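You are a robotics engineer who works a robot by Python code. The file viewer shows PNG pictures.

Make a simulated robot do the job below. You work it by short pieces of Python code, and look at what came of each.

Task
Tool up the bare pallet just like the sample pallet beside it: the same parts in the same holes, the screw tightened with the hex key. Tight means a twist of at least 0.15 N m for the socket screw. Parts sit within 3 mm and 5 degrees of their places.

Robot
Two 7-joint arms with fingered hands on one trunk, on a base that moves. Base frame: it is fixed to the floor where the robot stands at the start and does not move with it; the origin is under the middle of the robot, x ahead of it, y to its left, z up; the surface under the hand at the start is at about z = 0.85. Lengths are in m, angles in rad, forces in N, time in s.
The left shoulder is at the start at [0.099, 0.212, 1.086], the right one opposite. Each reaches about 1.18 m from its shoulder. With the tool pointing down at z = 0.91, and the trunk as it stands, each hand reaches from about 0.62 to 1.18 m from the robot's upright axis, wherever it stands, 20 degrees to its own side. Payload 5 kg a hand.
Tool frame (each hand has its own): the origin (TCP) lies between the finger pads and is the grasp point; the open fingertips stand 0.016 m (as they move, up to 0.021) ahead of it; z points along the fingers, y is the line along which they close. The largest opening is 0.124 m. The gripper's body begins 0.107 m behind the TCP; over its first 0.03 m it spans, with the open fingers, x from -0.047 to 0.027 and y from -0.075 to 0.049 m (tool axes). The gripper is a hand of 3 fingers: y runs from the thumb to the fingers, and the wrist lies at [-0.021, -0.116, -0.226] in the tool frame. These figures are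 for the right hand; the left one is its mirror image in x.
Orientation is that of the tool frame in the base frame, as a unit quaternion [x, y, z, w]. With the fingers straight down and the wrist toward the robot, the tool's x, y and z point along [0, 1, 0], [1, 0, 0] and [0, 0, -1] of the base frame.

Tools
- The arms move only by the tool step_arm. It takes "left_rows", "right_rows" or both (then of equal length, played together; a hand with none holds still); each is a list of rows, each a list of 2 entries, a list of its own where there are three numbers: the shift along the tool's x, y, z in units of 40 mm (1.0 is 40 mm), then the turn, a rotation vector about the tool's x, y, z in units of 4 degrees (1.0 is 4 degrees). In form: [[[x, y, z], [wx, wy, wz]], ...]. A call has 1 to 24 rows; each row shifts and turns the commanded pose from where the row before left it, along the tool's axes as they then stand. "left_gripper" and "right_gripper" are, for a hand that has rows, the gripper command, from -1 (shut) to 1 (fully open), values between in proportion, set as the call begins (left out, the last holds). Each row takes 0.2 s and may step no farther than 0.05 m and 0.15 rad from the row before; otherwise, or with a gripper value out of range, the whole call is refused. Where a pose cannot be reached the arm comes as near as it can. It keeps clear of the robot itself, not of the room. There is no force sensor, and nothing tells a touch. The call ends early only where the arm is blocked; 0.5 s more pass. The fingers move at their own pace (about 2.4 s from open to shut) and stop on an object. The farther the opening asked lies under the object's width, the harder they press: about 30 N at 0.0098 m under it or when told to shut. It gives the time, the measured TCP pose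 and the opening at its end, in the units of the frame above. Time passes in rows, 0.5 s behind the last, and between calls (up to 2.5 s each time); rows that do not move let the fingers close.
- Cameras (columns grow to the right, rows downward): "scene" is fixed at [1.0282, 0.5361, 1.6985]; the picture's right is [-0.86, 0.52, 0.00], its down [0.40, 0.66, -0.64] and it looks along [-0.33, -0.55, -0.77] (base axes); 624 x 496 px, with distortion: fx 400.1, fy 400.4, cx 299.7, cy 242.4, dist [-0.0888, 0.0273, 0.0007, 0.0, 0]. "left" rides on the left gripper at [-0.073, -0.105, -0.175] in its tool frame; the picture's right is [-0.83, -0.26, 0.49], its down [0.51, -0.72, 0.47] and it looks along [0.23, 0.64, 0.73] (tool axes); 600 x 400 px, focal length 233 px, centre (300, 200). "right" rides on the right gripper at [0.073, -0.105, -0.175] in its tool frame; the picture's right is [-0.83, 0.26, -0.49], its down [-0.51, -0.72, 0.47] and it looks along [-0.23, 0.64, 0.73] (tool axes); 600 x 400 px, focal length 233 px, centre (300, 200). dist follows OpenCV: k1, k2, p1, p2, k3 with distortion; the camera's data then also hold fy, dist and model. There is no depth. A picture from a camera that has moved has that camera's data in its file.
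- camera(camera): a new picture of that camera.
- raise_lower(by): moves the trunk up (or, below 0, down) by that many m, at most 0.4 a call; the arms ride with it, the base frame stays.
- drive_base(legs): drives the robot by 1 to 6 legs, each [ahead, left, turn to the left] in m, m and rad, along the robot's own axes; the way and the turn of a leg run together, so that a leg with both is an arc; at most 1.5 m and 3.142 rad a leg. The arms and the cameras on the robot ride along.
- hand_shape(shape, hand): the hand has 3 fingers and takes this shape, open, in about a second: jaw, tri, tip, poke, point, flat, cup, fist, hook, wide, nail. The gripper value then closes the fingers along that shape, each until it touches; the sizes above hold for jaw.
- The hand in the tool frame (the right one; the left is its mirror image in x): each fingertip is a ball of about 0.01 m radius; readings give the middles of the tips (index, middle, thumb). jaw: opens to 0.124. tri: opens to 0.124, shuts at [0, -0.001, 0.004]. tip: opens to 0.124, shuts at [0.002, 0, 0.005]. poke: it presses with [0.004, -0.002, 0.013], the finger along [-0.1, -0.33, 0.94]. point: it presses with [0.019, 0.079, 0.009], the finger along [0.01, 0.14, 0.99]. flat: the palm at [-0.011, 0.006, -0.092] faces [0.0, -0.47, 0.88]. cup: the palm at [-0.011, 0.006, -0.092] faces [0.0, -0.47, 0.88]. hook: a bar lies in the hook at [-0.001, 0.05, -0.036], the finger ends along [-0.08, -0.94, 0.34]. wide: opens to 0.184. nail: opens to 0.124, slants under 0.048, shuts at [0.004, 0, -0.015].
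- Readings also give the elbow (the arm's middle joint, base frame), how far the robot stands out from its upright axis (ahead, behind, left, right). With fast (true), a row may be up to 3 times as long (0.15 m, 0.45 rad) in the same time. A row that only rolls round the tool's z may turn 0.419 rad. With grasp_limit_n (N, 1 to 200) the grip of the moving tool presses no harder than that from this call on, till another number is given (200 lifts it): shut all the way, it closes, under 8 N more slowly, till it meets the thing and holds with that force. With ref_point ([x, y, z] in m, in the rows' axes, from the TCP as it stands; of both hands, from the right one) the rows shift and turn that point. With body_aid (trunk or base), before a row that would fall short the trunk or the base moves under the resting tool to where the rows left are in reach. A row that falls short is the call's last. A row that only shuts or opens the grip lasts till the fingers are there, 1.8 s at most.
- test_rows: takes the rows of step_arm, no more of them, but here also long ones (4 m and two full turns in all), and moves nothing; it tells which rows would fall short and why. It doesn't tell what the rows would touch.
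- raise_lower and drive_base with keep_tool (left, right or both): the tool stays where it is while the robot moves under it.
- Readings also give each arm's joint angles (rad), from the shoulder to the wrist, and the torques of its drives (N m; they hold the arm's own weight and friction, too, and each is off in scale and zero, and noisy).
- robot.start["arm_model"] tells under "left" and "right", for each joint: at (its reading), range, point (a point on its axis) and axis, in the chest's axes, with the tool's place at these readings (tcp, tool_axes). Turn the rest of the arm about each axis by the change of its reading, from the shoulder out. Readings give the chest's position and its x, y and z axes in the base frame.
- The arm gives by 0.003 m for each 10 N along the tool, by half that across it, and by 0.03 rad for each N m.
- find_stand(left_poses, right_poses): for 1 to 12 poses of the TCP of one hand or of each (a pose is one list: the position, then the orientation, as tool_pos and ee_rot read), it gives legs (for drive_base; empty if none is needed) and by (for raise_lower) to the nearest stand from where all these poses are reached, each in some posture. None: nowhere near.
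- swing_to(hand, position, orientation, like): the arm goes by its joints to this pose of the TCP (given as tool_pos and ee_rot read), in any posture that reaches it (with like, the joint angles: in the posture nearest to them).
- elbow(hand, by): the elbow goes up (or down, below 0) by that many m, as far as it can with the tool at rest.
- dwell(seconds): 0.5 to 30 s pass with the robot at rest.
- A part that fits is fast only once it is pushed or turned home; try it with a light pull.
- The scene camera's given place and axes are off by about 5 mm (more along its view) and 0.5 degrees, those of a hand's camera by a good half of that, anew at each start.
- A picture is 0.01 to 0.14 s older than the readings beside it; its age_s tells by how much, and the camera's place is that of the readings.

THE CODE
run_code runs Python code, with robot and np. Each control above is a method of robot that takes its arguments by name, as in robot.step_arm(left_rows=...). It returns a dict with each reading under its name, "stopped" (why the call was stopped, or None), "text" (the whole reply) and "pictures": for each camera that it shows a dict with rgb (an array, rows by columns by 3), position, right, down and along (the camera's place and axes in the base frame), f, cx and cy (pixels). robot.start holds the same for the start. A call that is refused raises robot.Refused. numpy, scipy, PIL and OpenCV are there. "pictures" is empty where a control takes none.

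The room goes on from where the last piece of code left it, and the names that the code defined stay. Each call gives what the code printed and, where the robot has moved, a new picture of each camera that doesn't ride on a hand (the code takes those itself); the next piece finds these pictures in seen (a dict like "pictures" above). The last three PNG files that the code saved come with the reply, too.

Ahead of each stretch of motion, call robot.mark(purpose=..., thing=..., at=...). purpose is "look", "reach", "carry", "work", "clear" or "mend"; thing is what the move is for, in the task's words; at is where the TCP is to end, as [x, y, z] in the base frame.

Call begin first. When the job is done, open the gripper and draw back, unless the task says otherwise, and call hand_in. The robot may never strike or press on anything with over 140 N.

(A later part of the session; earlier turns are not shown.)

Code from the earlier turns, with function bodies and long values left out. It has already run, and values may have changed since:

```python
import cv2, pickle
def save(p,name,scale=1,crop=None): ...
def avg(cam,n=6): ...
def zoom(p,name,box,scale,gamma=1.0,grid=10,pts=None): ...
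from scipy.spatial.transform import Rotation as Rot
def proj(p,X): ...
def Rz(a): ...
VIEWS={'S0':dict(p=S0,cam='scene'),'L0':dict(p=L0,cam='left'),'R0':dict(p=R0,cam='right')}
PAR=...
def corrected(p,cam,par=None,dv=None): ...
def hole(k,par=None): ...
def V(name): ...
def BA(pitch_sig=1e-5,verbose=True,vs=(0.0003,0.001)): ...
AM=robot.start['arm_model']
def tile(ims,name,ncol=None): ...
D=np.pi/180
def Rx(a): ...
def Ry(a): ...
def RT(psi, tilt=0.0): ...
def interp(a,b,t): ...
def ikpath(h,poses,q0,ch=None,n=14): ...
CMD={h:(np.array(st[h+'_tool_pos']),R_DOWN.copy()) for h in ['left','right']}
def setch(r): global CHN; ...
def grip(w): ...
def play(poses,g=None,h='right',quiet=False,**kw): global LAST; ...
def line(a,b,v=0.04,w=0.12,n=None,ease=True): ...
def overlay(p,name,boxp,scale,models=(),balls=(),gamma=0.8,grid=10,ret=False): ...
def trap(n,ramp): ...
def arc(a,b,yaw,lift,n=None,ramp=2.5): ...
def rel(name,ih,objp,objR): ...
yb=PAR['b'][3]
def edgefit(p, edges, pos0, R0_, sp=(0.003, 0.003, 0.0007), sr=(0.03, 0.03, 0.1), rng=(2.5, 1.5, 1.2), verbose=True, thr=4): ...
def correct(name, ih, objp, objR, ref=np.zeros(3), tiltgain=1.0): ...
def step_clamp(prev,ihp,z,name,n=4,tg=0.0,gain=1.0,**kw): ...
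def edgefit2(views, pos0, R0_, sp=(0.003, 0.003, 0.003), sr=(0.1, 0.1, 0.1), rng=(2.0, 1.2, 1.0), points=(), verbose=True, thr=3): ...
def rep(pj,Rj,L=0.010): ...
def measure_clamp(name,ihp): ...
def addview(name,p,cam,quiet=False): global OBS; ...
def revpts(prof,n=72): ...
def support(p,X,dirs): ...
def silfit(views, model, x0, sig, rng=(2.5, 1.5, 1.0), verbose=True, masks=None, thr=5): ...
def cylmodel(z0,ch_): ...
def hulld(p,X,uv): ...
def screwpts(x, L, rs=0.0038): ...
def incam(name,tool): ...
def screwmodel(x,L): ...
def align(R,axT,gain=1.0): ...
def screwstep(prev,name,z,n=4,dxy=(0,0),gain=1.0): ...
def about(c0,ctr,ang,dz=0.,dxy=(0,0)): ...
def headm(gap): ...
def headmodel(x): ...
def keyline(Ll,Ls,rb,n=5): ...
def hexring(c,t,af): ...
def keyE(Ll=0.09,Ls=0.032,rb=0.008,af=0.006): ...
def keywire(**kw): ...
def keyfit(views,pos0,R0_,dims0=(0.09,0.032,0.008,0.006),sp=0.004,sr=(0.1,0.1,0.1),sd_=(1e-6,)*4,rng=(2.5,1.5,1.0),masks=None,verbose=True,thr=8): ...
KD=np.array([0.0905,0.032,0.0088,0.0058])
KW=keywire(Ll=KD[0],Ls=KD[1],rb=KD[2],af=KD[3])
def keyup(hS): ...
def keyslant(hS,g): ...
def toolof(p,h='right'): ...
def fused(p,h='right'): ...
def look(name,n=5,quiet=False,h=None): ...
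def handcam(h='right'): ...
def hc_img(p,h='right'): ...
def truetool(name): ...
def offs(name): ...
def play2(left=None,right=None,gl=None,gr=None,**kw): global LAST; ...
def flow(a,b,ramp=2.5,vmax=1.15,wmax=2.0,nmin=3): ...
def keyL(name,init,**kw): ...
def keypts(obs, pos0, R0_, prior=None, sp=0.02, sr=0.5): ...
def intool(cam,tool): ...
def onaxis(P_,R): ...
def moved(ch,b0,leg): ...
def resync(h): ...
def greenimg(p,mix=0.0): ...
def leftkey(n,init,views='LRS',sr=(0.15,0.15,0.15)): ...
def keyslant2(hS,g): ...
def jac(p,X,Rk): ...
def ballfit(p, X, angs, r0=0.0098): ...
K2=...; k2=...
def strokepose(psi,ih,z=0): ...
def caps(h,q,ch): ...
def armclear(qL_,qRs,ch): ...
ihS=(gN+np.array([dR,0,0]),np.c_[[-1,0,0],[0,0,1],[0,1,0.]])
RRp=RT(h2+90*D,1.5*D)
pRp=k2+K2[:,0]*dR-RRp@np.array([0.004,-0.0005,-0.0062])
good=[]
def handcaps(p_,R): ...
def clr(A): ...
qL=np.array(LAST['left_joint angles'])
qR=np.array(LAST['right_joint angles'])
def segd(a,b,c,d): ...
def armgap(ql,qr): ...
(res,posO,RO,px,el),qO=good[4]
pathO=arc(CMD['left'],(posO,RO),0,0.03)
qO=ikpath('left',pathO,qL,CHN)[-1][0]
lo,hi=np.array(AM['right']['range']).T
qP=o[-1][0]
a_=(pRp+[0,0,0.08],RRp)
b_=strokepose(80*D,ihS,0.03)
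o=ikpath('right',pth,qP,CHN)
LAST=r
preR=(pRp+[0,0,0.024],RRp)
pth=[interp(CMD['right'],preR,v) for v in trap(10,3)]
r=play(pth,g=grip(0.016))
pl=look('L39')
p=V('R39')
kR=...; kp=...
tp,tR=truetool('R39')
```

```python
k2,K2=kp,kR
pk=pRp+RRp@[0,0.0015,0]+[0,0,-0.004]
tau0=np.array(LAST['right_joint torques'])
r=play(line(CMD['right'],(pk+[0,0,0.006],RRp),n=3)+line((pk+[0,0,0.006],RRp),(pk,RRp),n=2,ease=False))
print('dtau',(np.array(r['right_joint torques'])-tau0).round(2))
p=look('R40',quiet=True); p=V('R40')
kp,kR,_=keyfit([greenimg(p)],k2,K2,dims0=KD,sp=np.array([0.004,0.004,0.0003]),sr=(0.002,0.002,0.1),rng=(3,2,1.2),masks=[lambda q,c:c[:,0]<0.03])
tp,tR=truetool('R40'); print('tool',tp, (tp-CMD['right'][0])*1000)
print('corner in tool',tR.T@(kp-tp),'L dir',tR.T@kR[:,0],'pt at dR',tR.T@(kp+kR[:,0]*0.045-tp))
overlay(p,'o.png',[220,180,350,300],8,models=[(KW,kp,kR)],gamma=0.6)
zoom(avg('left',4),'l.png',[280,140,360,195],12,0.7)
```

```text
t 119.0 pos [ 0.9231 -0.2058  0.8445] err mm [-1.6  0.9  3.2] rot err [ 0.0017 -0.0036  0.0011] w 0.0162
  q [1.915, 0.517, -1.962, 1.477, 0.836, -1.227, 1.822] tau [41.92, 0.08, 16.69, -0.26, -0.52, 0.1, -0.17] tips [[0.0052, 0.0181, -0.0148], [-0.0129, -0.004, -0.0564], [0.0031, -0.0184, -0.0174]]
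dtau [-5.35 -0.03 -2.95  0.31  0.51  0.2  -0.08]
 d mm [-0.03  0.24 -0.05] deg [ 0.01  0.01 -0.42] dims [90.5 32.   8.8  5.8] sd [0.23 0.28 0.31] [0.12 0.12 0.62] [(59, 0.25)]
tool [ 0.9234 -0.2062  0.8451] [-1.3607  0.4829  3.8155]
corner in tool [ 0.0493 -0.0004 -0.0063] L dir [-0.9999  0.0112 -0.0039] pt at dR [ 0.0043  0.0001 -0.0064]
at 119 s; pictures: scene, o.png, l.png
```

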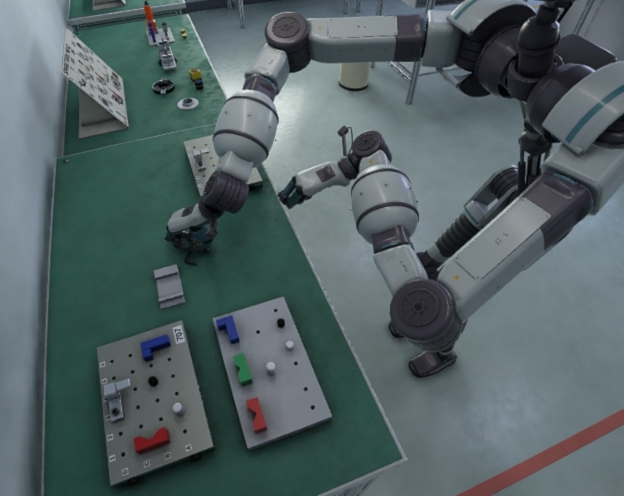

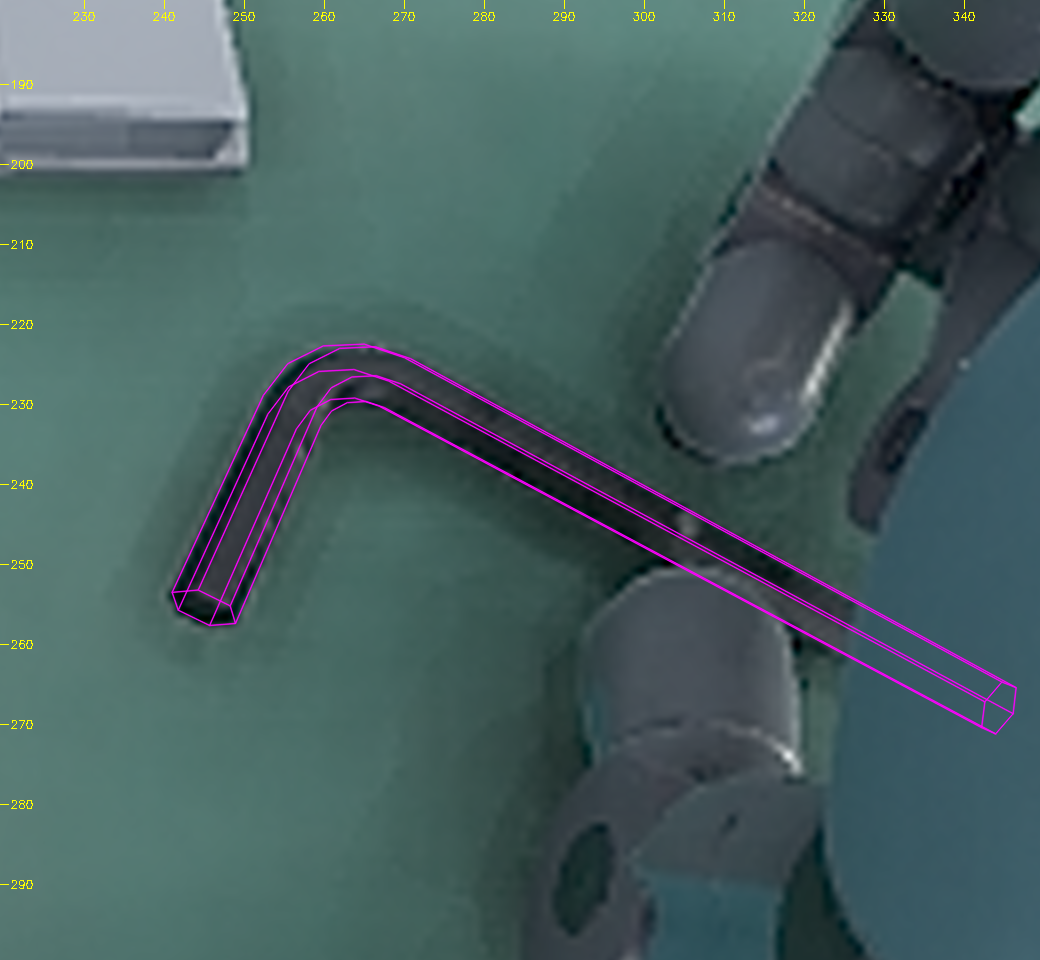

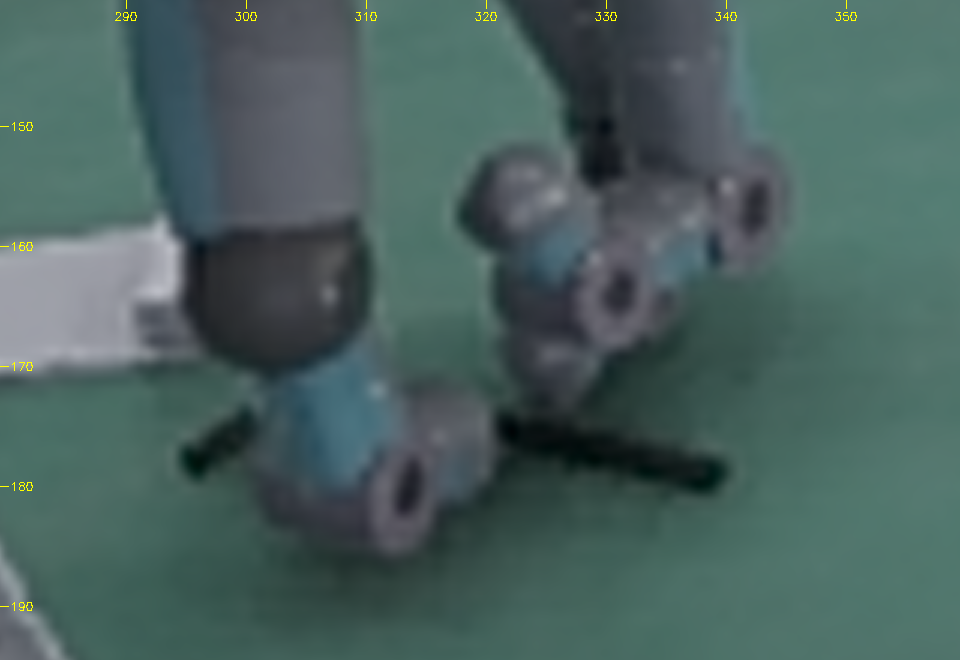

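```python
r=play([CMD['right']],g=-1,grasp_limit_n=5)
p=look('R41',quiet=True); overlay(V('R41'),'o0.png',[220,180,350,300],8,models=[(KW,kp,kR)],gamma=0.6)
```

```text
t 119.8 pos [ 0.9236 -0.2057  0.8443] err mm [-1.1  1.   3. ] rot err [ 0.0017 -0.0036  0.0011] w 0.0058
  q [1.915, 0.517, -1.96, 1.477, 0.836, -1.225, 1.824] tau [42.13, 0.77, 16.3, 0.27, -0.29, -0.04, -0.2] tips [[0.0067, 0.0125, -0.0154], [-0.0129, -0.004, -0.0564], [0.003, -0.0133, -0.0175]]
at 120 s; pictures: scene, o0.png
```

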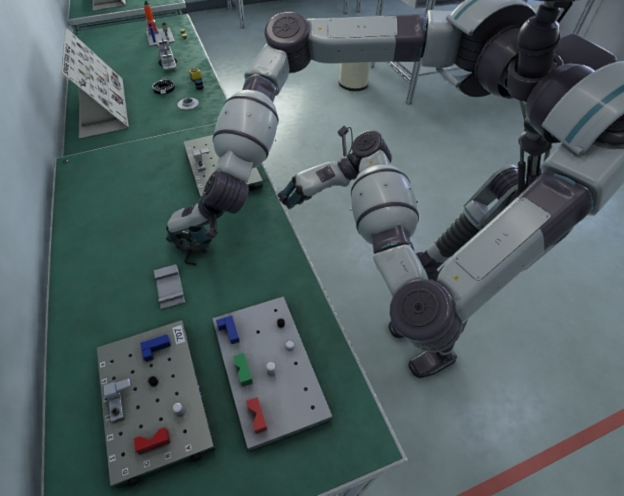

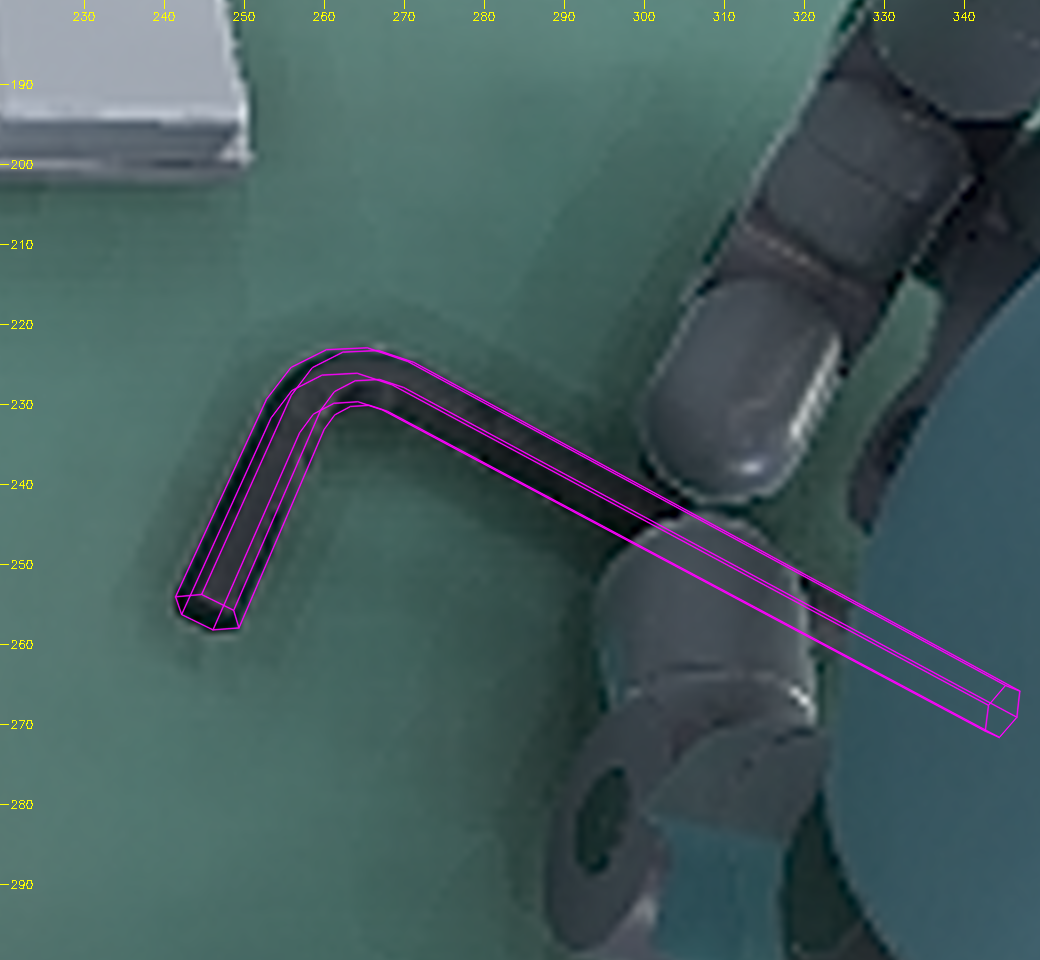

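```python
robot.mark(purpose='carry',thing='hex key',at=[0.79,-0.52,0.95])
c=CMD['right']
r=play([(c[0]+[0,0,z],c[1]) for z in (0.002,0.004,0.007,0.012,0.018)])
p=look('R42',quiet=True)
tp,tR=truetool('R42'); tp0,tR0=truetool('R41')
ihK=(tR0.T@(kp-tp0),tR0.T@kR); print(ihK)
overlay(hc_img(p),'o0.png',[220,180,350,300],8,models=[(KW,*ihK)],gamma=0.6)
zoom(avg('left',4),'l.png',[280,140,360,195],12,0.7)
```

```text
t 121.2 pos [ 0.9243 -0.2054  0.8589] err mm [-0.4  1.3 -0.4] rot err [0.0001 0.0002 0.0036] w 0.0004
  q [1.929, 0.525, -1.948, 1.492, 0.848, -1.244, 1.808] tau [47.69, 0.64, 19.72, -0.68, -1.04, -0.17, -0.09] tips [[0.0057, 0.009, -0.0156], [-0.0129, -0.004, -0.0688], [0.0028, -0.0114, -0.0169]]
(array([ 0.0489, -0.0007, -0.0064]), array([[-0.9999, -0.0111, -0.0048],
       [ 0.0112, -0.9996, -0.0272],
       [-0.0045, -0.0273,  0.9996]]))
at 121 s; pictures: scene, o0.png, l.png
```

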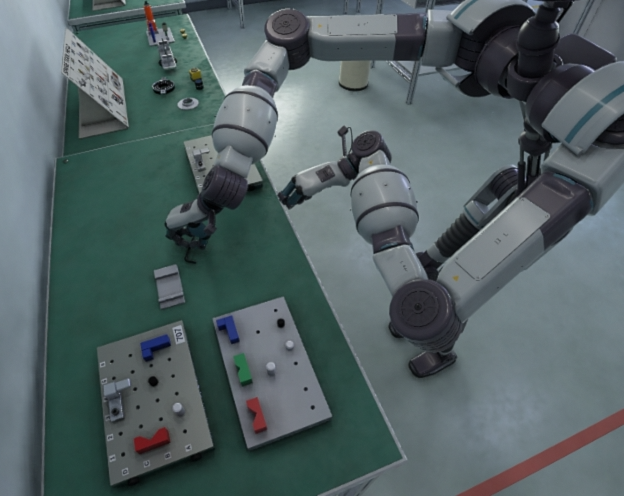

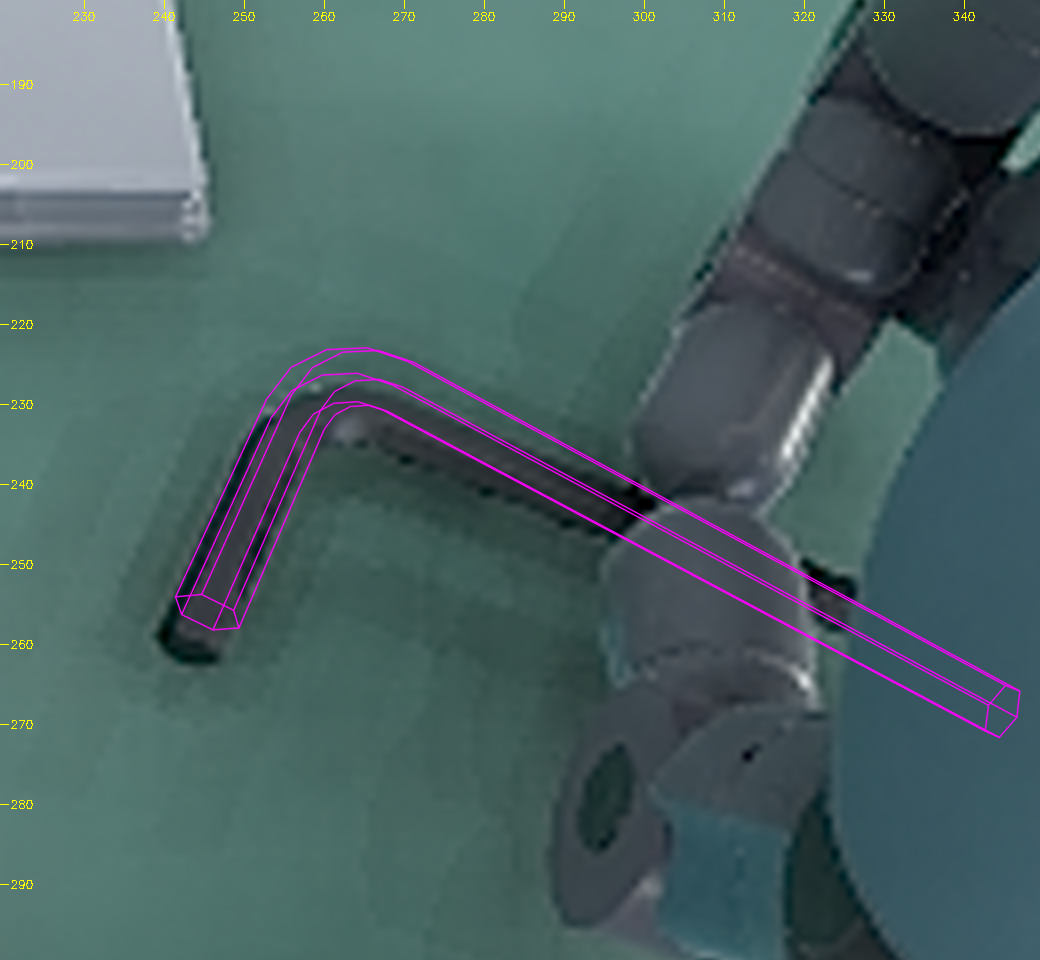

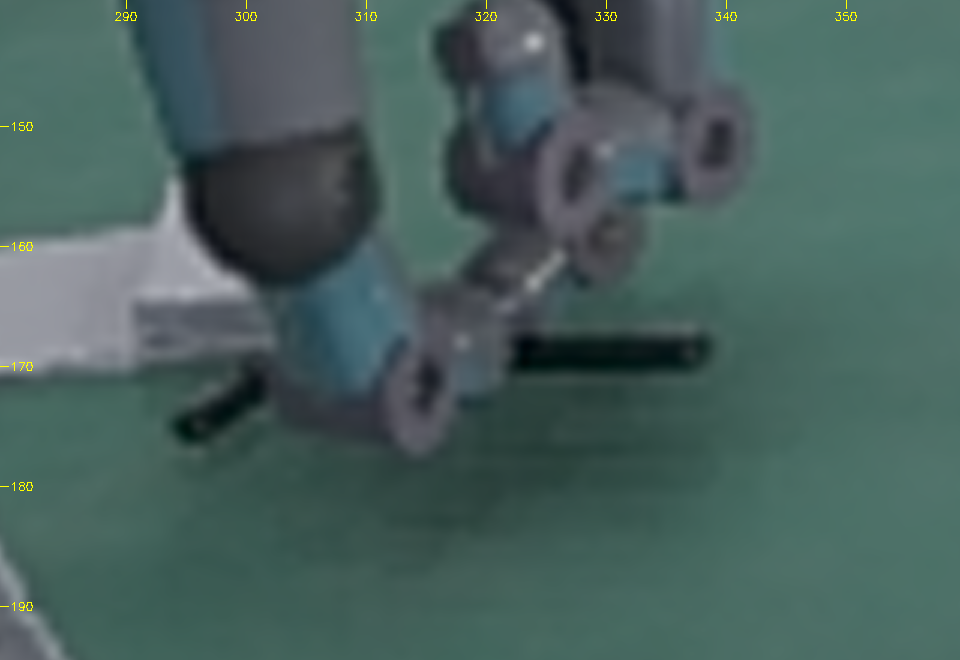

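```python
c=CMD['right']
r=play([(c[0]+[0,0,z],c[1]) for z in (0.004,0.010,0.016)],g=-1,grasp_limit_n=11)
p=look('R43',quiet=True); pl=look('L43',quiet=True); BA(vs=(0.0008,0.002),verbose=False)
tp,tR=truetool('R43')
def fitkey(nr,nl,ih0,mr=None,ml=None,rng=(4,3,2,1.2),sp=0.003,sr=(0.3,0.2,0.2),gr=True,gl=True):
    tp,tR=truetool(nr); vs=[greenimg(V(nr)) if gr else V(nr)]; ms=[mr]
    if nl: vs.append(greenimg(V(nl)) if gl else V(nl)); ms.append(ml)
    kp,kR,_=keyfit(vs,tp+tR@ih0[0],tR@ih0[1],dims0=KD,sp=sp,sr=sr,rng=rng,masks=ms)
    ih=(tR.T@(kp-tp),tR.T@kR); print('ih',(ih[0]*1000).round(1),'L',ih[1][:,0].round(3),'S',ih[1][:,1].round(3),'at45',((ih[0]+0.045*ih[1][:,0])*1000).round(1),'tip',((ih[0]+KD[1]*ih[1][:,1])*1000).round(1))
    return ih,kp,kR
R1=Rot.from_rotvec([0,-0.15,0]).as_matrix()@ihK[1]
ih0=(np.array([0.004,-0.001,-0.008])-0.045*R1[:,0],R1); print(ih0)
ihK1,kp,kR=fitkey('R43','L43',ih0,lambda q,c:c[:,0]<0.033,lambda q,c:(c[:,0]>0.06)|(c[:,1]>0.018))
tile([overlay(V('R43'),'',[220,180,350,300],6,models=[(KW,kp,kR)],gamma=0.6,ret=True),overlay(V('L43'),'',[280,130,360,190],12,models=[(KW,kp,kR)],gamma=0.6,ret=True)],'o.png')
```

```text
t 122.3 pos [ 0.922  -0.2054  0.8734] err mm [-2.7  1.3 -1.9] rot err [0.0001 0.0002 0.0036] w 0.0
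  q [1.96, 0.532, -1.955, 1.511, 0.869, -1.253, 1.805] tau [49.01, 1.08, 20.3, -0.73, -1.2, -0.17, -0.02] tips [[0.0065, 0.009, -0.0144], [-0.0128, -0.0029, -0.071], [0.0035, -0.0101, -0.0168]]
(array([ 0.0485, -0.0015, -0.0011]), array([[-0.988 , -0.0069, -0.1542],
       [ 0.0112, -0.9996, -0.0272],
       [-0.1539, -0.0286,  0.9877]]))
 d mm [ 0.38 -0.79  3.68] deg [-3.77  4.07  0.48] dims [90.5 32.   8.8  5.8] sd [0.21 0.3  0.63] [1.14 0.45 0.56] [(63, 0.27), (48, 0.36)]
ih [47.5 -0.8  2.5] L [-0.975  0.007 -0.224] S [ 0.014 -0.996 -0.092] at45 [ 3.7 -0.5 -7.6] tip [ 48.  -32.7  -0.4]
at 122 s; pictures: scene, o.png
```

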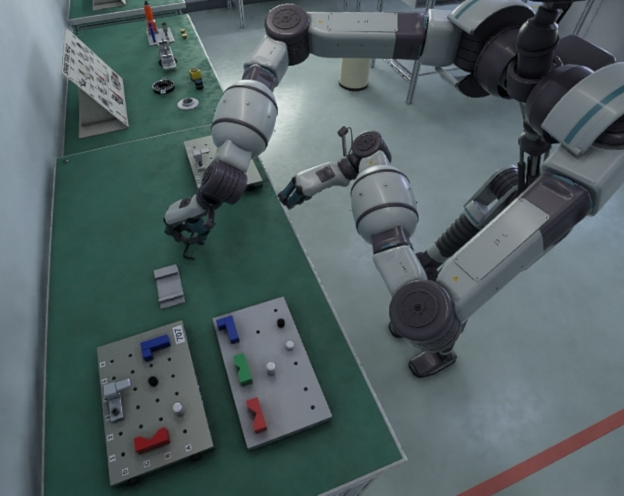

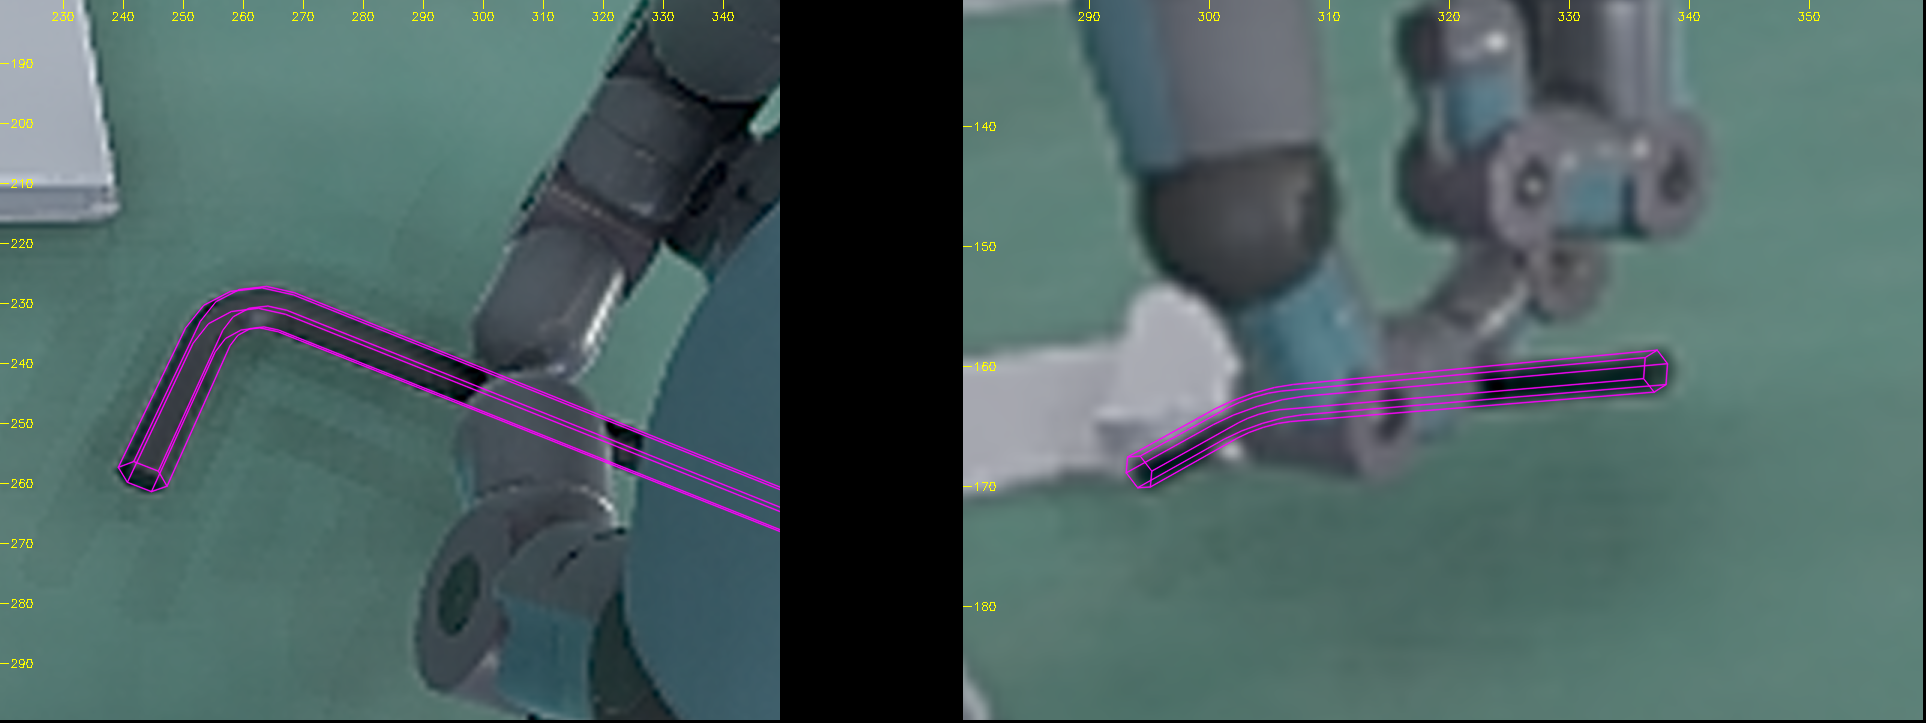

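```python
def pal(u,v,z=0): return hole('bA1')+Rz(PAR['b'][3] if len(PAR['b'])==4 else yb)@np.array([u,-v,z])
print(PAR['b'],hole('bA1'),hole('bD6'),pal(0.12,0.2))
print([ (n,len(VIEWS[n].get('obs',[])) ) for n in VIEWS])
q=V('L43')
ims=[]
def rectp(q,u0,u1,v0,v1,z=0,s=4000,gamma=0.7):
    U,W=np.meshgrid(np.arange(u0,u1,1/s),np.arange(v0,v1,1/s))
    P_=hole('bA1')+np.c_[U.ravel(),-W.ravel(),np.full(U.size,z)]@Rz(yb).T
    uv=proj(q,P_).reshape(*U.shape,2).astype(np.float32)
    im=cv2.remap(np.asarray(q['rgb'],np.float32),uv[...,0],uv[...,1],cv2.INTER_CUBIC); im=np.ascontiguousarray((255*(np.clip(im,0,255)/255)**gamma).astype(np.uint8))
    for u in np.arange(np.ceil(u0*100),u1*100): X=int((u/100-u0)*s); cv2.line(im,(X,0),(X,8),(255,255,0),1); cv2.putText(im,str(int(u*10)),(X-10,20),0,0.35,(255,255,0),1)
    for v in np.arange(np.ceil(v0*100),v1*100): Y=int((v/100-v0)*s); cv2.line(im,(0,Y),(8,Y),(255,255,0),1); cv2.putText(im,str(int(v*10)),(10,Y+4),0,0.35,(255,255,0),1)
    return im
tile([rectp(q,-0.06,0.17,-0.07,0.06),rectp(corrected(avg('scene',6),'scene'),-0.06,0.17,-0.07,0.06)],'o.png')
```

```text
[ 0.7195 -0.4886  0.8771 -0.1712] [ 0.6774 -0.3798  0.8771] [ 0.7616 -0.5973  0.8771] [ 0.7616 -0.5973  0.8771]
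[('S0', 0), ('L0', 0), ('R0', 0), ('R1', 0), ('L1', 0), ('R2', 0), ('R3', 0), ('R4', 0), ('R5', 0), ('L5', 0), ('R6', 0), ('R7', 0), ('R8', 0), ('R9', 0), ('R10', 0), ('R11', 0), ('R12', 0), ('R13', 0), ('R14', 0), ('R15', 0), ('R16', 0), ('R17', 0), ('R18', 0), ('L18', 0), ('R19', 0), ('R20', 0), ('R21', 0), ('R22', 0), ('R23', 0), ('R24', 0), ('L25', 0), ('L26', 0), ('L27', 0), ('L28', 0), ('L29', 0), ('R29', 0), ('L30', 0), ('L31', 0), ('L32', 0), ('L33', 0), ('R33', 0), ('L34', 0), ('R34', 0), ('L35', 0), ('R35', 0), ('R36', 0), ('R37', 0), ('R38', 0), ('R39', 0), ('L39', 0), ('R40', 0), ('R41', 0), ('R42', 0), ('R43', 0), ('L43', 0)]
at 122 s; pictures: o.png
```

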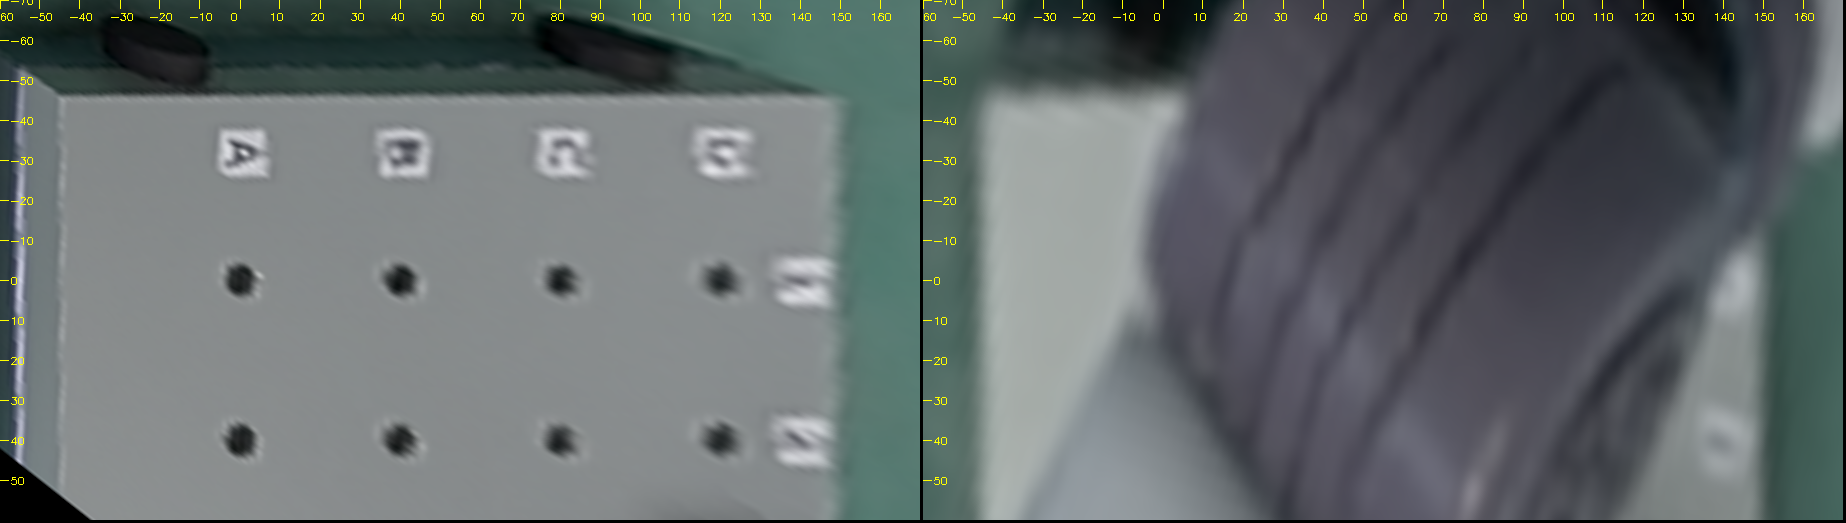

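```python
yb=PAR['b'][3]
pitchK=np.arcsin(-ihK1[1][2,0]); print(pitchK/D)
def handR(psi,pitch,tilt=0.): return RT(psi,tilt)@Rot.from_rotvec([0,pitch,0]).as_matrix()
for s_ in (1,-1): print(s_,(handR(yb,s_*pitchK)@ihK1[1][:,0]).round(3))
Rset=handR(yb,pitchK,1.5*D); 
if abs((Rset@ihK1[1][:,0])[2])>0.1: Rset=handR(yb,-pitchK,1.5*D)
gp=ihK1[0]+0.045*ihK1[1][:,0]
pset=pal(0.060,-0.017,0.0048)-Rset@gp
print(pset,Rset@ihK1[1])
c=CMD['right']; tgt=(pset+[0,0,0.010],Rset)
path=[(c[0]*(1-v)+tgt[0]*v+[0,0,0.035*np.sin(np.pi*v)**0.8 if v<1-1e-9 else 0],interp(c,tgt,v)[1]) for v in trap(12,4)]
o=ikpath('right',path,np.array(LAST['right_joint angles']),CHN); qO=np.array(LAST['left_joint angles'])
for (q_,e),(p_,R_) in zip(o,path): print(p_.round(3),(p_+R_@ihK1[0]).round(3),q_.round(2),round(e,4),round(armgap(qO,q_),3))
robot.mark(purpose='carry',thing='hex key',at=[float(x) for x in pset])
if max(e for _,e in o)<0.001 and min(armgap(qO,q_) for q_,_ in o)>0.03 and abs((Rset@ihK1[1][:,0])[2])<0.03:
    r=play(path)
    p=look('R44'); pl=look('L44'); BA(vs=(0.0008,0.002),verbose=False); offs('R44')
    save(p,'r.png',2); save(pl,'l.png',2)
```

```text
12.942077179999313
1 [-0.163 -0.987  0.   ]
-1 [-0.146 -0.888  0.437]
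[ 0.7398 -0.3753  0.8737] [[-0.1634 -0.9844 -0.0653]
 [-0.9866  0.163   0.0106]
 [ 0.0002  0.0662 -0.9978]]
[ 0.921 -0.21   0.879] [ 0.953 -0.176  0.877] [ 1.93  0.56 -1.91  1.52  0.85 -1.27  1.77] 0.0 0.072
[ 0.912 -0.219  0.886] [ 0.943 -0.183  0.885] [ 1.92  0.61 -1.86  1.57  0.82 -1.26  1.73] 0.0 0.072
[ 0.897 -0.232  0.895] [ 0.926 -0.195  0.894] [ 1.9   0.68 -1.83  1.63  0.8  -1.24  1.68] 0.0 0.073
[ 0.876 -0.251  0.905] [ 0.903 -0.212  0.905] [ 1.89  0.77 -1.79  1.7   0.79 -1.19  1.61] 0.0 0.075
[ 0.854 -0.271  0.912] [ 0.878 -0.23   0.913] [ 1.87  0.86 -1.76  1.76  0.78 -1.12  1.53] 0.0 0.085
[ 0.832 -0.291  0.915] [ 0.853 -0.248  0.917] [ 1.85  0.95 -1.73  1.81  0.79 -1.04  1.43] 0.0 0.1
[ 0.81  -0.311  0.914] [ 0.828 -0.267  0.918] [ 1.82  1.03 -1.7   1.84  0.82 -0.96  1.33] 0.0 0.1
[ 0.788 -0.331  0.909] [ 0.803 -0.286  0.914] [ 1.79  1.11 -1.68  1.86  0.86 -0.86  1.22] 0.0 0.109
[ 0.768 -0.35   0.901] [ 0.779 -0.304  0.908] [ 1.76  1.17 -1.67  1.86  0.92 -0.76  1.09] 0.0 0.124
[ 0.753 -0.363  0.894] [ 0.762 -0.317  0.901] [ 1.73  1.21 -1.65  1.86  0.98 -0.69  0.99] 0.0 0.139
[ 0.744 -0.372  0.888] [ 0.751 -0.325  0.895] [ 1.7   1.24 -1.64  1.85  1.02 -0.65  0.91] 0.0 0.15
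[ 0.74  -0.375  0.884] [ 0.747 -0.329  0.892] [ 1.67  1.25 -1.62  1.85  1.04 -0.63  0.87] 0.0 0.155
t 125.0 pos [ 0.7377 -0.3754  0.8842] err mm [-2.1 -0.1  0.5] rot err [-0.0048 -0.0023 -0.0016] w 0.0
  q [2.056, 1.215, -2.086, 1.857, 1.009, -0.513, 1.018] tau [30.25, -2.85, 20.65, 1.21, -0.23, 1.22, -0.1] tips [[0.0065, 0.009, -0.0144], [-0.0128, -0.0029, -0.071], [0.0035, -0.0101, -0.0168]]
R44 6 bA1 bA2 bA3 bA4 bB3 bB4 r 0.004
L44 5 bA1 bA2 bB2 bB3 bC4 r 0.0037
true-cmd mm [-1.15 -0.1   0.87] [-0.0046 -0.0022 -0.0003] true [ 0.7386 -0.3754  0.8846]
at 125 s; pictures: scene, r.png, l.png
```

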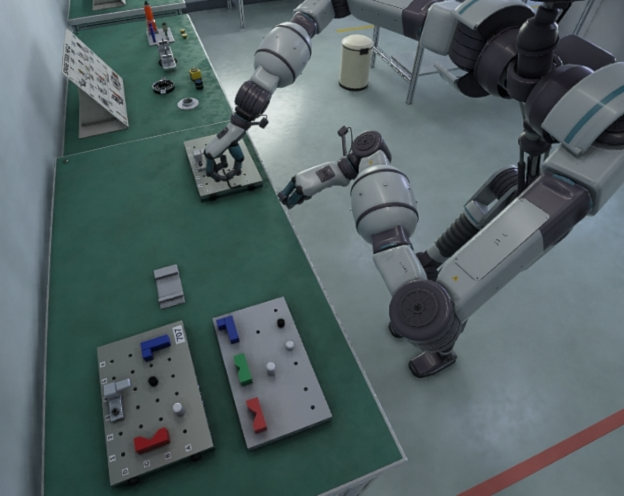

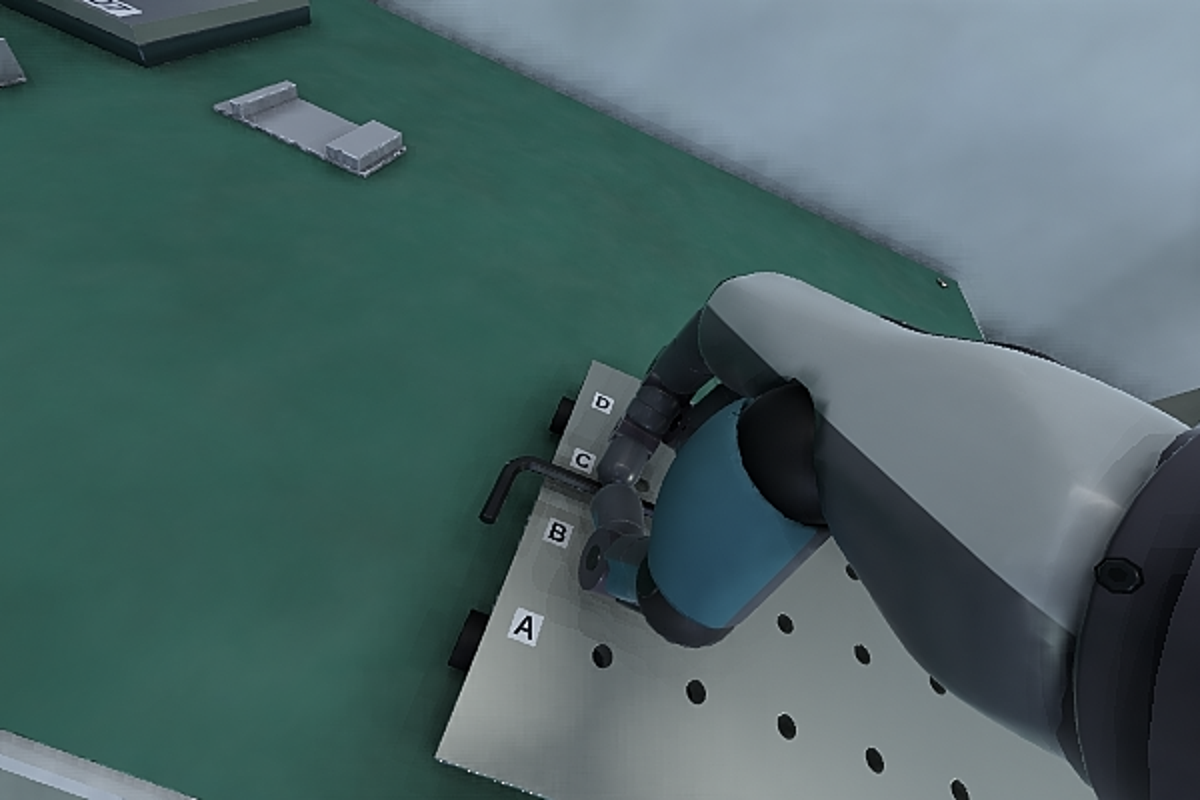

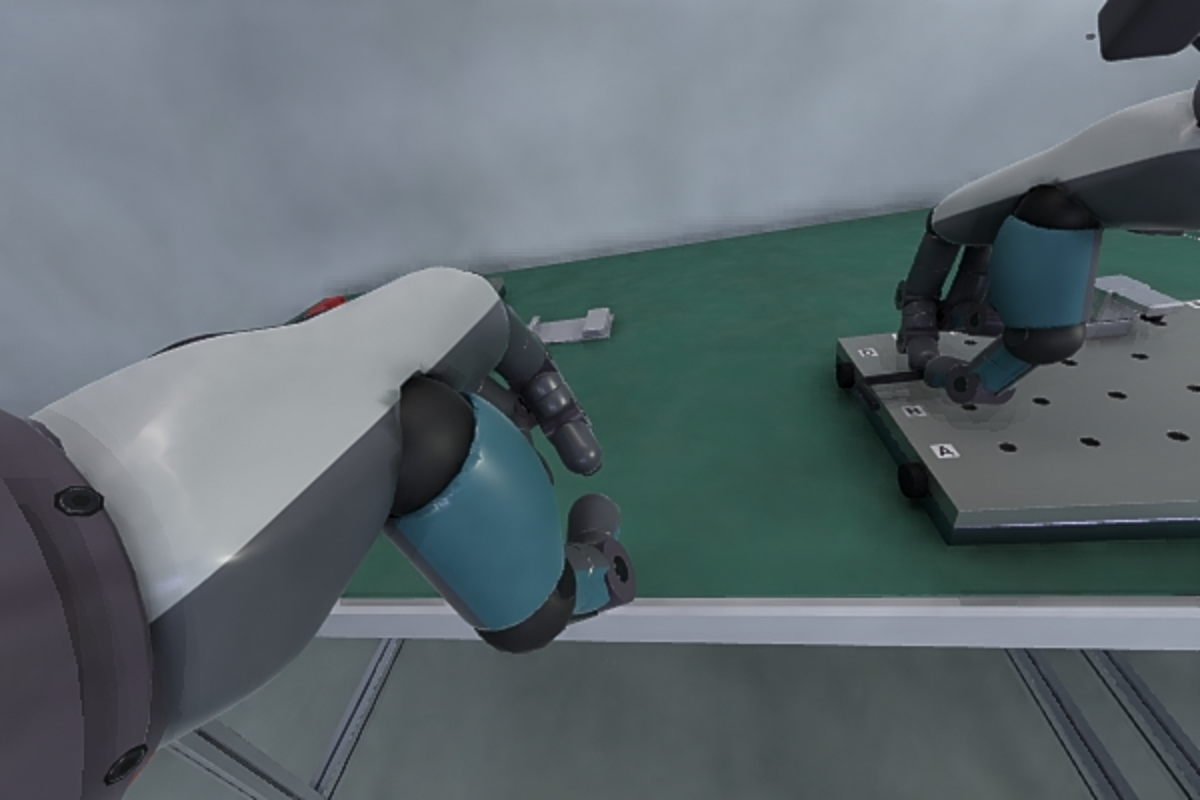

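```python
def topal(P): 
    d=Rz(yb).T@(np.asarray(P)-hole('bA1')); return (np.array([d[0],-d[1],d[2]])*1000).round(1)
ihK2,kp,kR=fitkey('R44','L44',ihK1,lambda q,c:c[:,0]<0.033,lambda q,c:(c[:,0]<0.033),rng=(2,1.2),sp=0.001,sr=(0.03,0.03,0.03),gr=False,gl=False)
print('corner',topal(kp),'grip',topal(kp+0.045*kR[:,0]),'tip',topal(kp+KD[1]*kR[:,1]))
c=CMD['right']; tau0=np.array(LAST['right_joint torques'])
r=play(line(c,(pset+Rz(yb)@[0.002,0,-0.0012],Rset),n=4))
print('dtau',(np.array(r['right_joint torques'])-tau0).round(2))
p=look('R45'); pl=look('L45'); BA(vs=(0.0008,0.002),verbose=False); offs('R45')
ihK2,kp,kR=fitkey('R45','L45',ihK1,lambda q,c:c[:,0]<0.033,lambda q,c:(c[:,0]<0.033),rng=(2,1.2),sp=0.001,sr=(0.03,0.03,0.03),gr=False,gl=False)
print('corner',topal(kp),'grip',topal(kp+0.045*kR[:,0]),'tip',topal(kp+KD[1]*kR[:,1]))
tile([overlay(V('R45'),'',[220,180,350,320],6,models=[(KW,kp,kR)],gamma=0.6,ret=True),overlay(V('L45'),'',[420,155,540,225],9,models=[],gamma=0.6,ret=True)],'o.png')
```

```text
d mm [-0.26  0.73 -0.37] deg [-1.9  -0.67 -0.93] dims [90.5 32.   8.8  5.8] sd [0.22 0.29 0.37] [1.04 0.84 0.59] [(57, 0.34), (57, 0.43)]
ih [47.9 -1.5  2.2] L [-0.977  0.022 -0.211] S [ 0.005 -0.992 -0.127] at45 [ 3.9 -0.5 -7.3] tip [ 48.  -33.2  -1.9]
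corner [ 57.8 -62.   15.8] grip [ 58.8 -17.   15.4] tip [ 26.  -61.3  18.9]
t 126.0 pos [ 0.7416 -0.3761  0.8726] err mm [-0.2 -0.5  0.1] rot err [-0.0031 -0.0009 -0.003 ] w 0.0
  q [2.032, 1.201, -2.08, 1.838, 0.991, -0.499, 1.033] tau [30.83, -1.43, 19.84, 1.35, -0.36, 0.96, -0.07] tips [[0.0069, 0.0089, -0.0138], [-0.0128, -0.0029, -0.071], [0.0035, -0.0101, -0.0168]]
dtau [ 0.58  1.42 -0.81  0.14 -0.13 -0.26  0.03]
R45 6 bA1 bA2 bA3 bA4 bB3 bB4 r 0.004
L45 5 bA1 bA2 bB2 bB3 bC4 r 0.0037
true-cmd mm [-0.11  0.46  0.47] [-0.0026 -0.0009 -0.0007] true [ 0.7417 -0.3751  0.873 ]
 d mm [-0.46  1.43 -0.13] deg [ 0.08  0.55 -1.49] dims [90.5 32.   8.8  5.8] sd [0.2  0.27 0.36] [0.96 0.86 0.58] [(59, 0.28), (42, 0.22)]
ih [48.  -2.2  2.4] L [-0.972  0.034 -0.231] S [-0.012 -0.995 -0.096] at45 [ 4.3 -0.7 -8. ] tip [ 47.6 -34.1  -0.7]
corner [ 60.  -63.    4.1] grip [ 61.5 -18.    4.6] tip [ 28.1 -61.9   6.1]
at 126 s; pictures: scene
```

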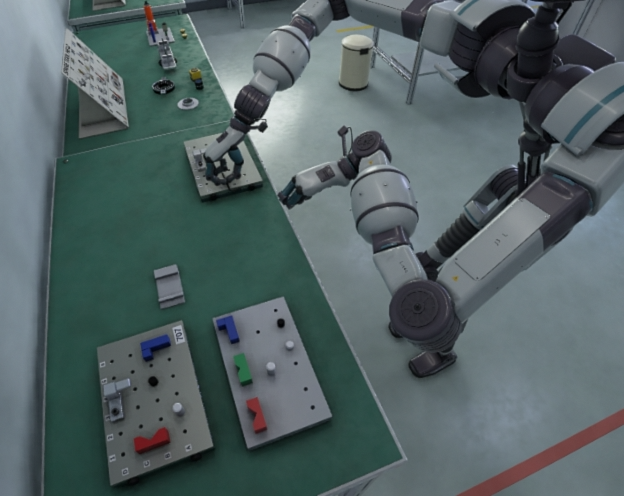

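```python
robot.mark(purpose='work',thing='hex key',at=[float(x) for x in CMD['right'][0]])
r=play([CMD['right']],g=grip(0.016))
p=look('R46'); pl=look('L46'); BA(vs=(0.0008,0.002),verbose=False); offs('R46')
tile([overlay(V('R46'),'',[220,180,350,320],6,models=[],gamma=0.6,ret=True),overlay(V('L46'),'',[410,155,520,235],8,models=[],gamma=0.6,ret=True)],'o.png')
```

```text
t 127.7 pos [ 0.7402 -0.3741  0.8734] err mm [-1.6  1.5  0.9] rot err [-0.0073  0.0005 -0.0001] w 0.0198
  q [2.033, 1.199, -2.08, 1.838, 0.995, -0.501, 1.031] tau [29.32, -0.66, 18.48, 1.07, -0.34, 0.61, -0.18] tips [[0.0046, 0.0185, -0.0142], [-0.0137, -0.0039, -0.0568], [0.0037, -0.0221, -0.0175]]
R46 5 bA2 bA3 bA4 bB3 bB4 r 0.004
L46 3 bA2 bB3 bC4 r 0.0037
true-cmd mm [0.02 0.66 0.87] [-0.0046 -0.0007 -0.0003] true [ 0.7418 -0.375   0.8734]
at 128 s; pictures: scene, o.png
```

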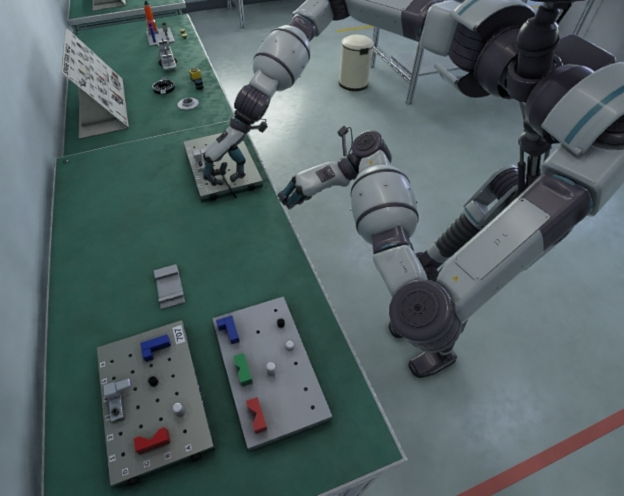

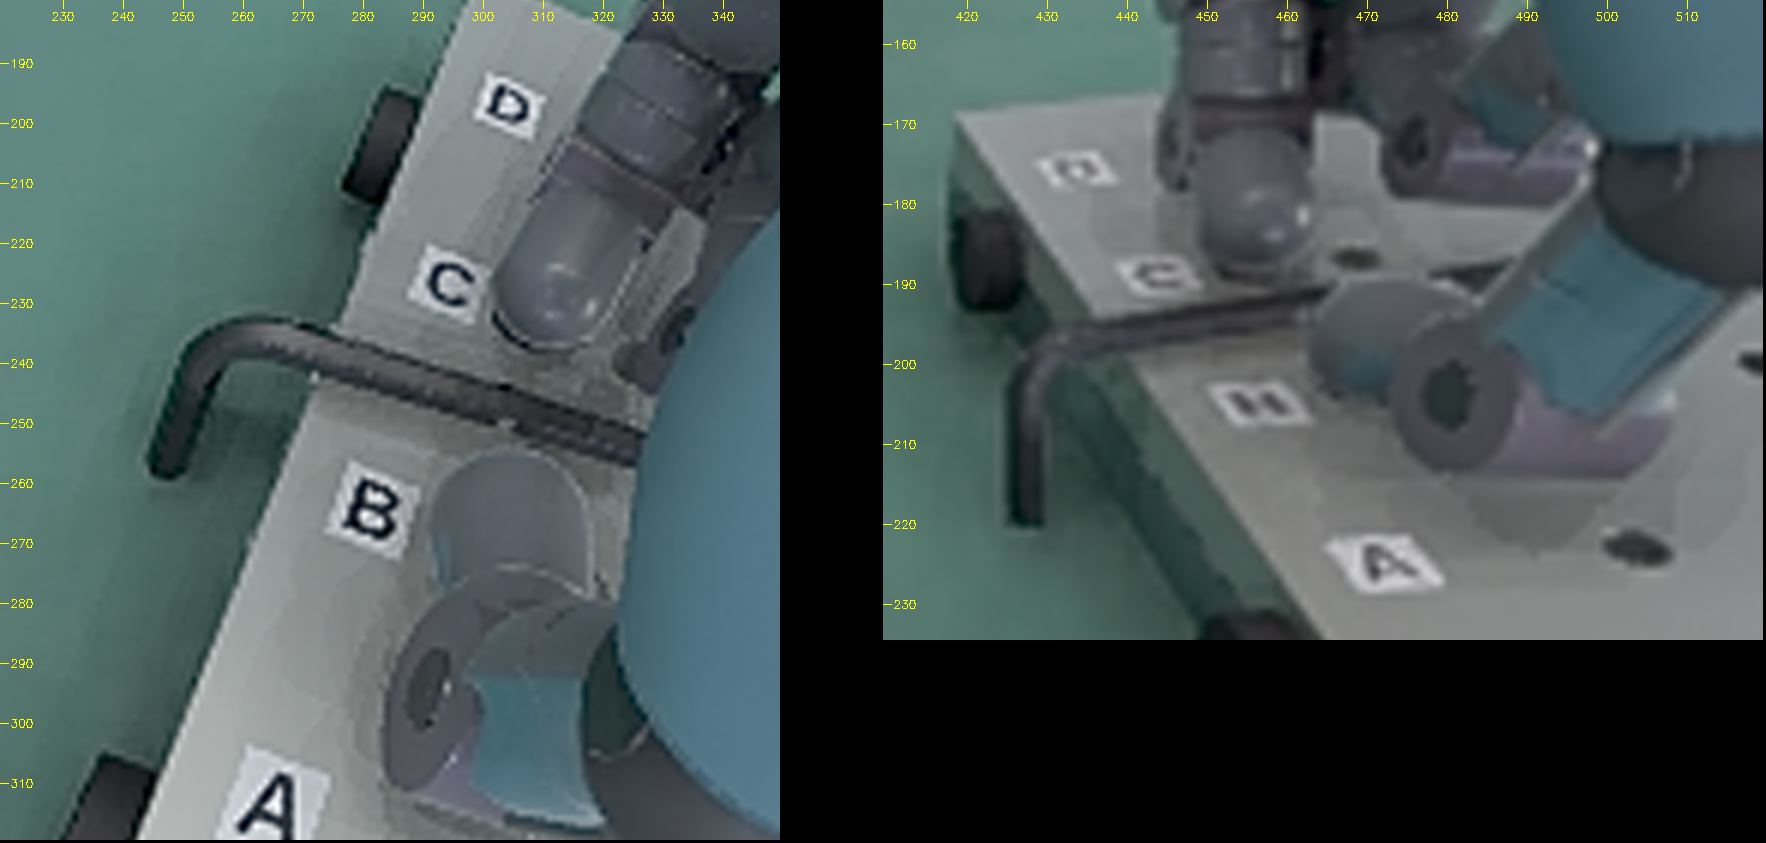

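```python
def grayimg(p):
    a=np.asarray(p['rgb'],float); q=dict(p); q['rgb']=np.repeat(a[...,1:2],3,2); return q
p=look('R47',quiet=True); pl=look('L47',quiet=True); BA(vs=(0.0008,0.002),verbose=False); offs('R47')
def keyR(headL,roll,pitch=0): return Rz(headL)@Ry(pitch)@Rx(np.pi+roll)
for ro in (65,-65): print(ro,keyR(yb-np.pi/2,ro*D)[:,1].round(2))
ro=65*D if keyR(yb-np.pi/2,65*D)[2,1]<0 else -65*D
k3,K3,_=keyfit([grayimg(V('R47')),grayimg(V('L47'))],pal(0.0585,-0.064,0.003),keyR(yb-np.pi/2-2*D,ro),dims0=KD,sp=0.003,sr=(0.2,0.1,0.1),rng=(4,3,2,1.2),masks=[lambda q,c:(q[:,0]<324),lambda q,c:(c[:,0]<0.04)],thr=5)
print('corner',topal(k3),'grip',topal(k3+0.045*K3[:,0]),'end',topal(k3+0.09*K3[:,0]),'tip',topal(k3+KD[1]*K3[:,1]),'S elev',np.degrees(np.arcsin(K3[2,1])))
tile([overlay(V('R47'),'',[230,205,335,285],8,models=[(KW,k3,K3)],gamma=0.6,ret=True),overlay(V('L47'),'',[410,170,500,235],10,models=[(KW,k3,K3)],gamma=0.6,ret=True)],'o.png')
zoom(V('R47'),'z.png',[230,205,335,285],12,0.6)
```

```text
true-cmd mm [0.01 0.65 0.86] [-0.0046 -0.0007 -0.0003] true [ 0.7418 -0.375   0.8734]
65 [-0.42  0.07 -0.91]
-65 [-0.42  0.07  0.91]
 d mm [ 1.4   0.11 -2.32] deg [ 9.09 -7.86 -2.4 ] dims [90.5 32.   8.8  5.8] sd [0.2  0.25 0.39] [0.83 0.67 0.54] [(94, 0.25), (64, 0.28)]
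corner [ 56.3 -62.7   3.9] grip [ 61.1 -18.    3.5] end [66.  26.8  3.1] tip [ 47.6 -62.  -26.9] S elev -74.13106409463055
at 128 s; pictures: o.png, z.png
```

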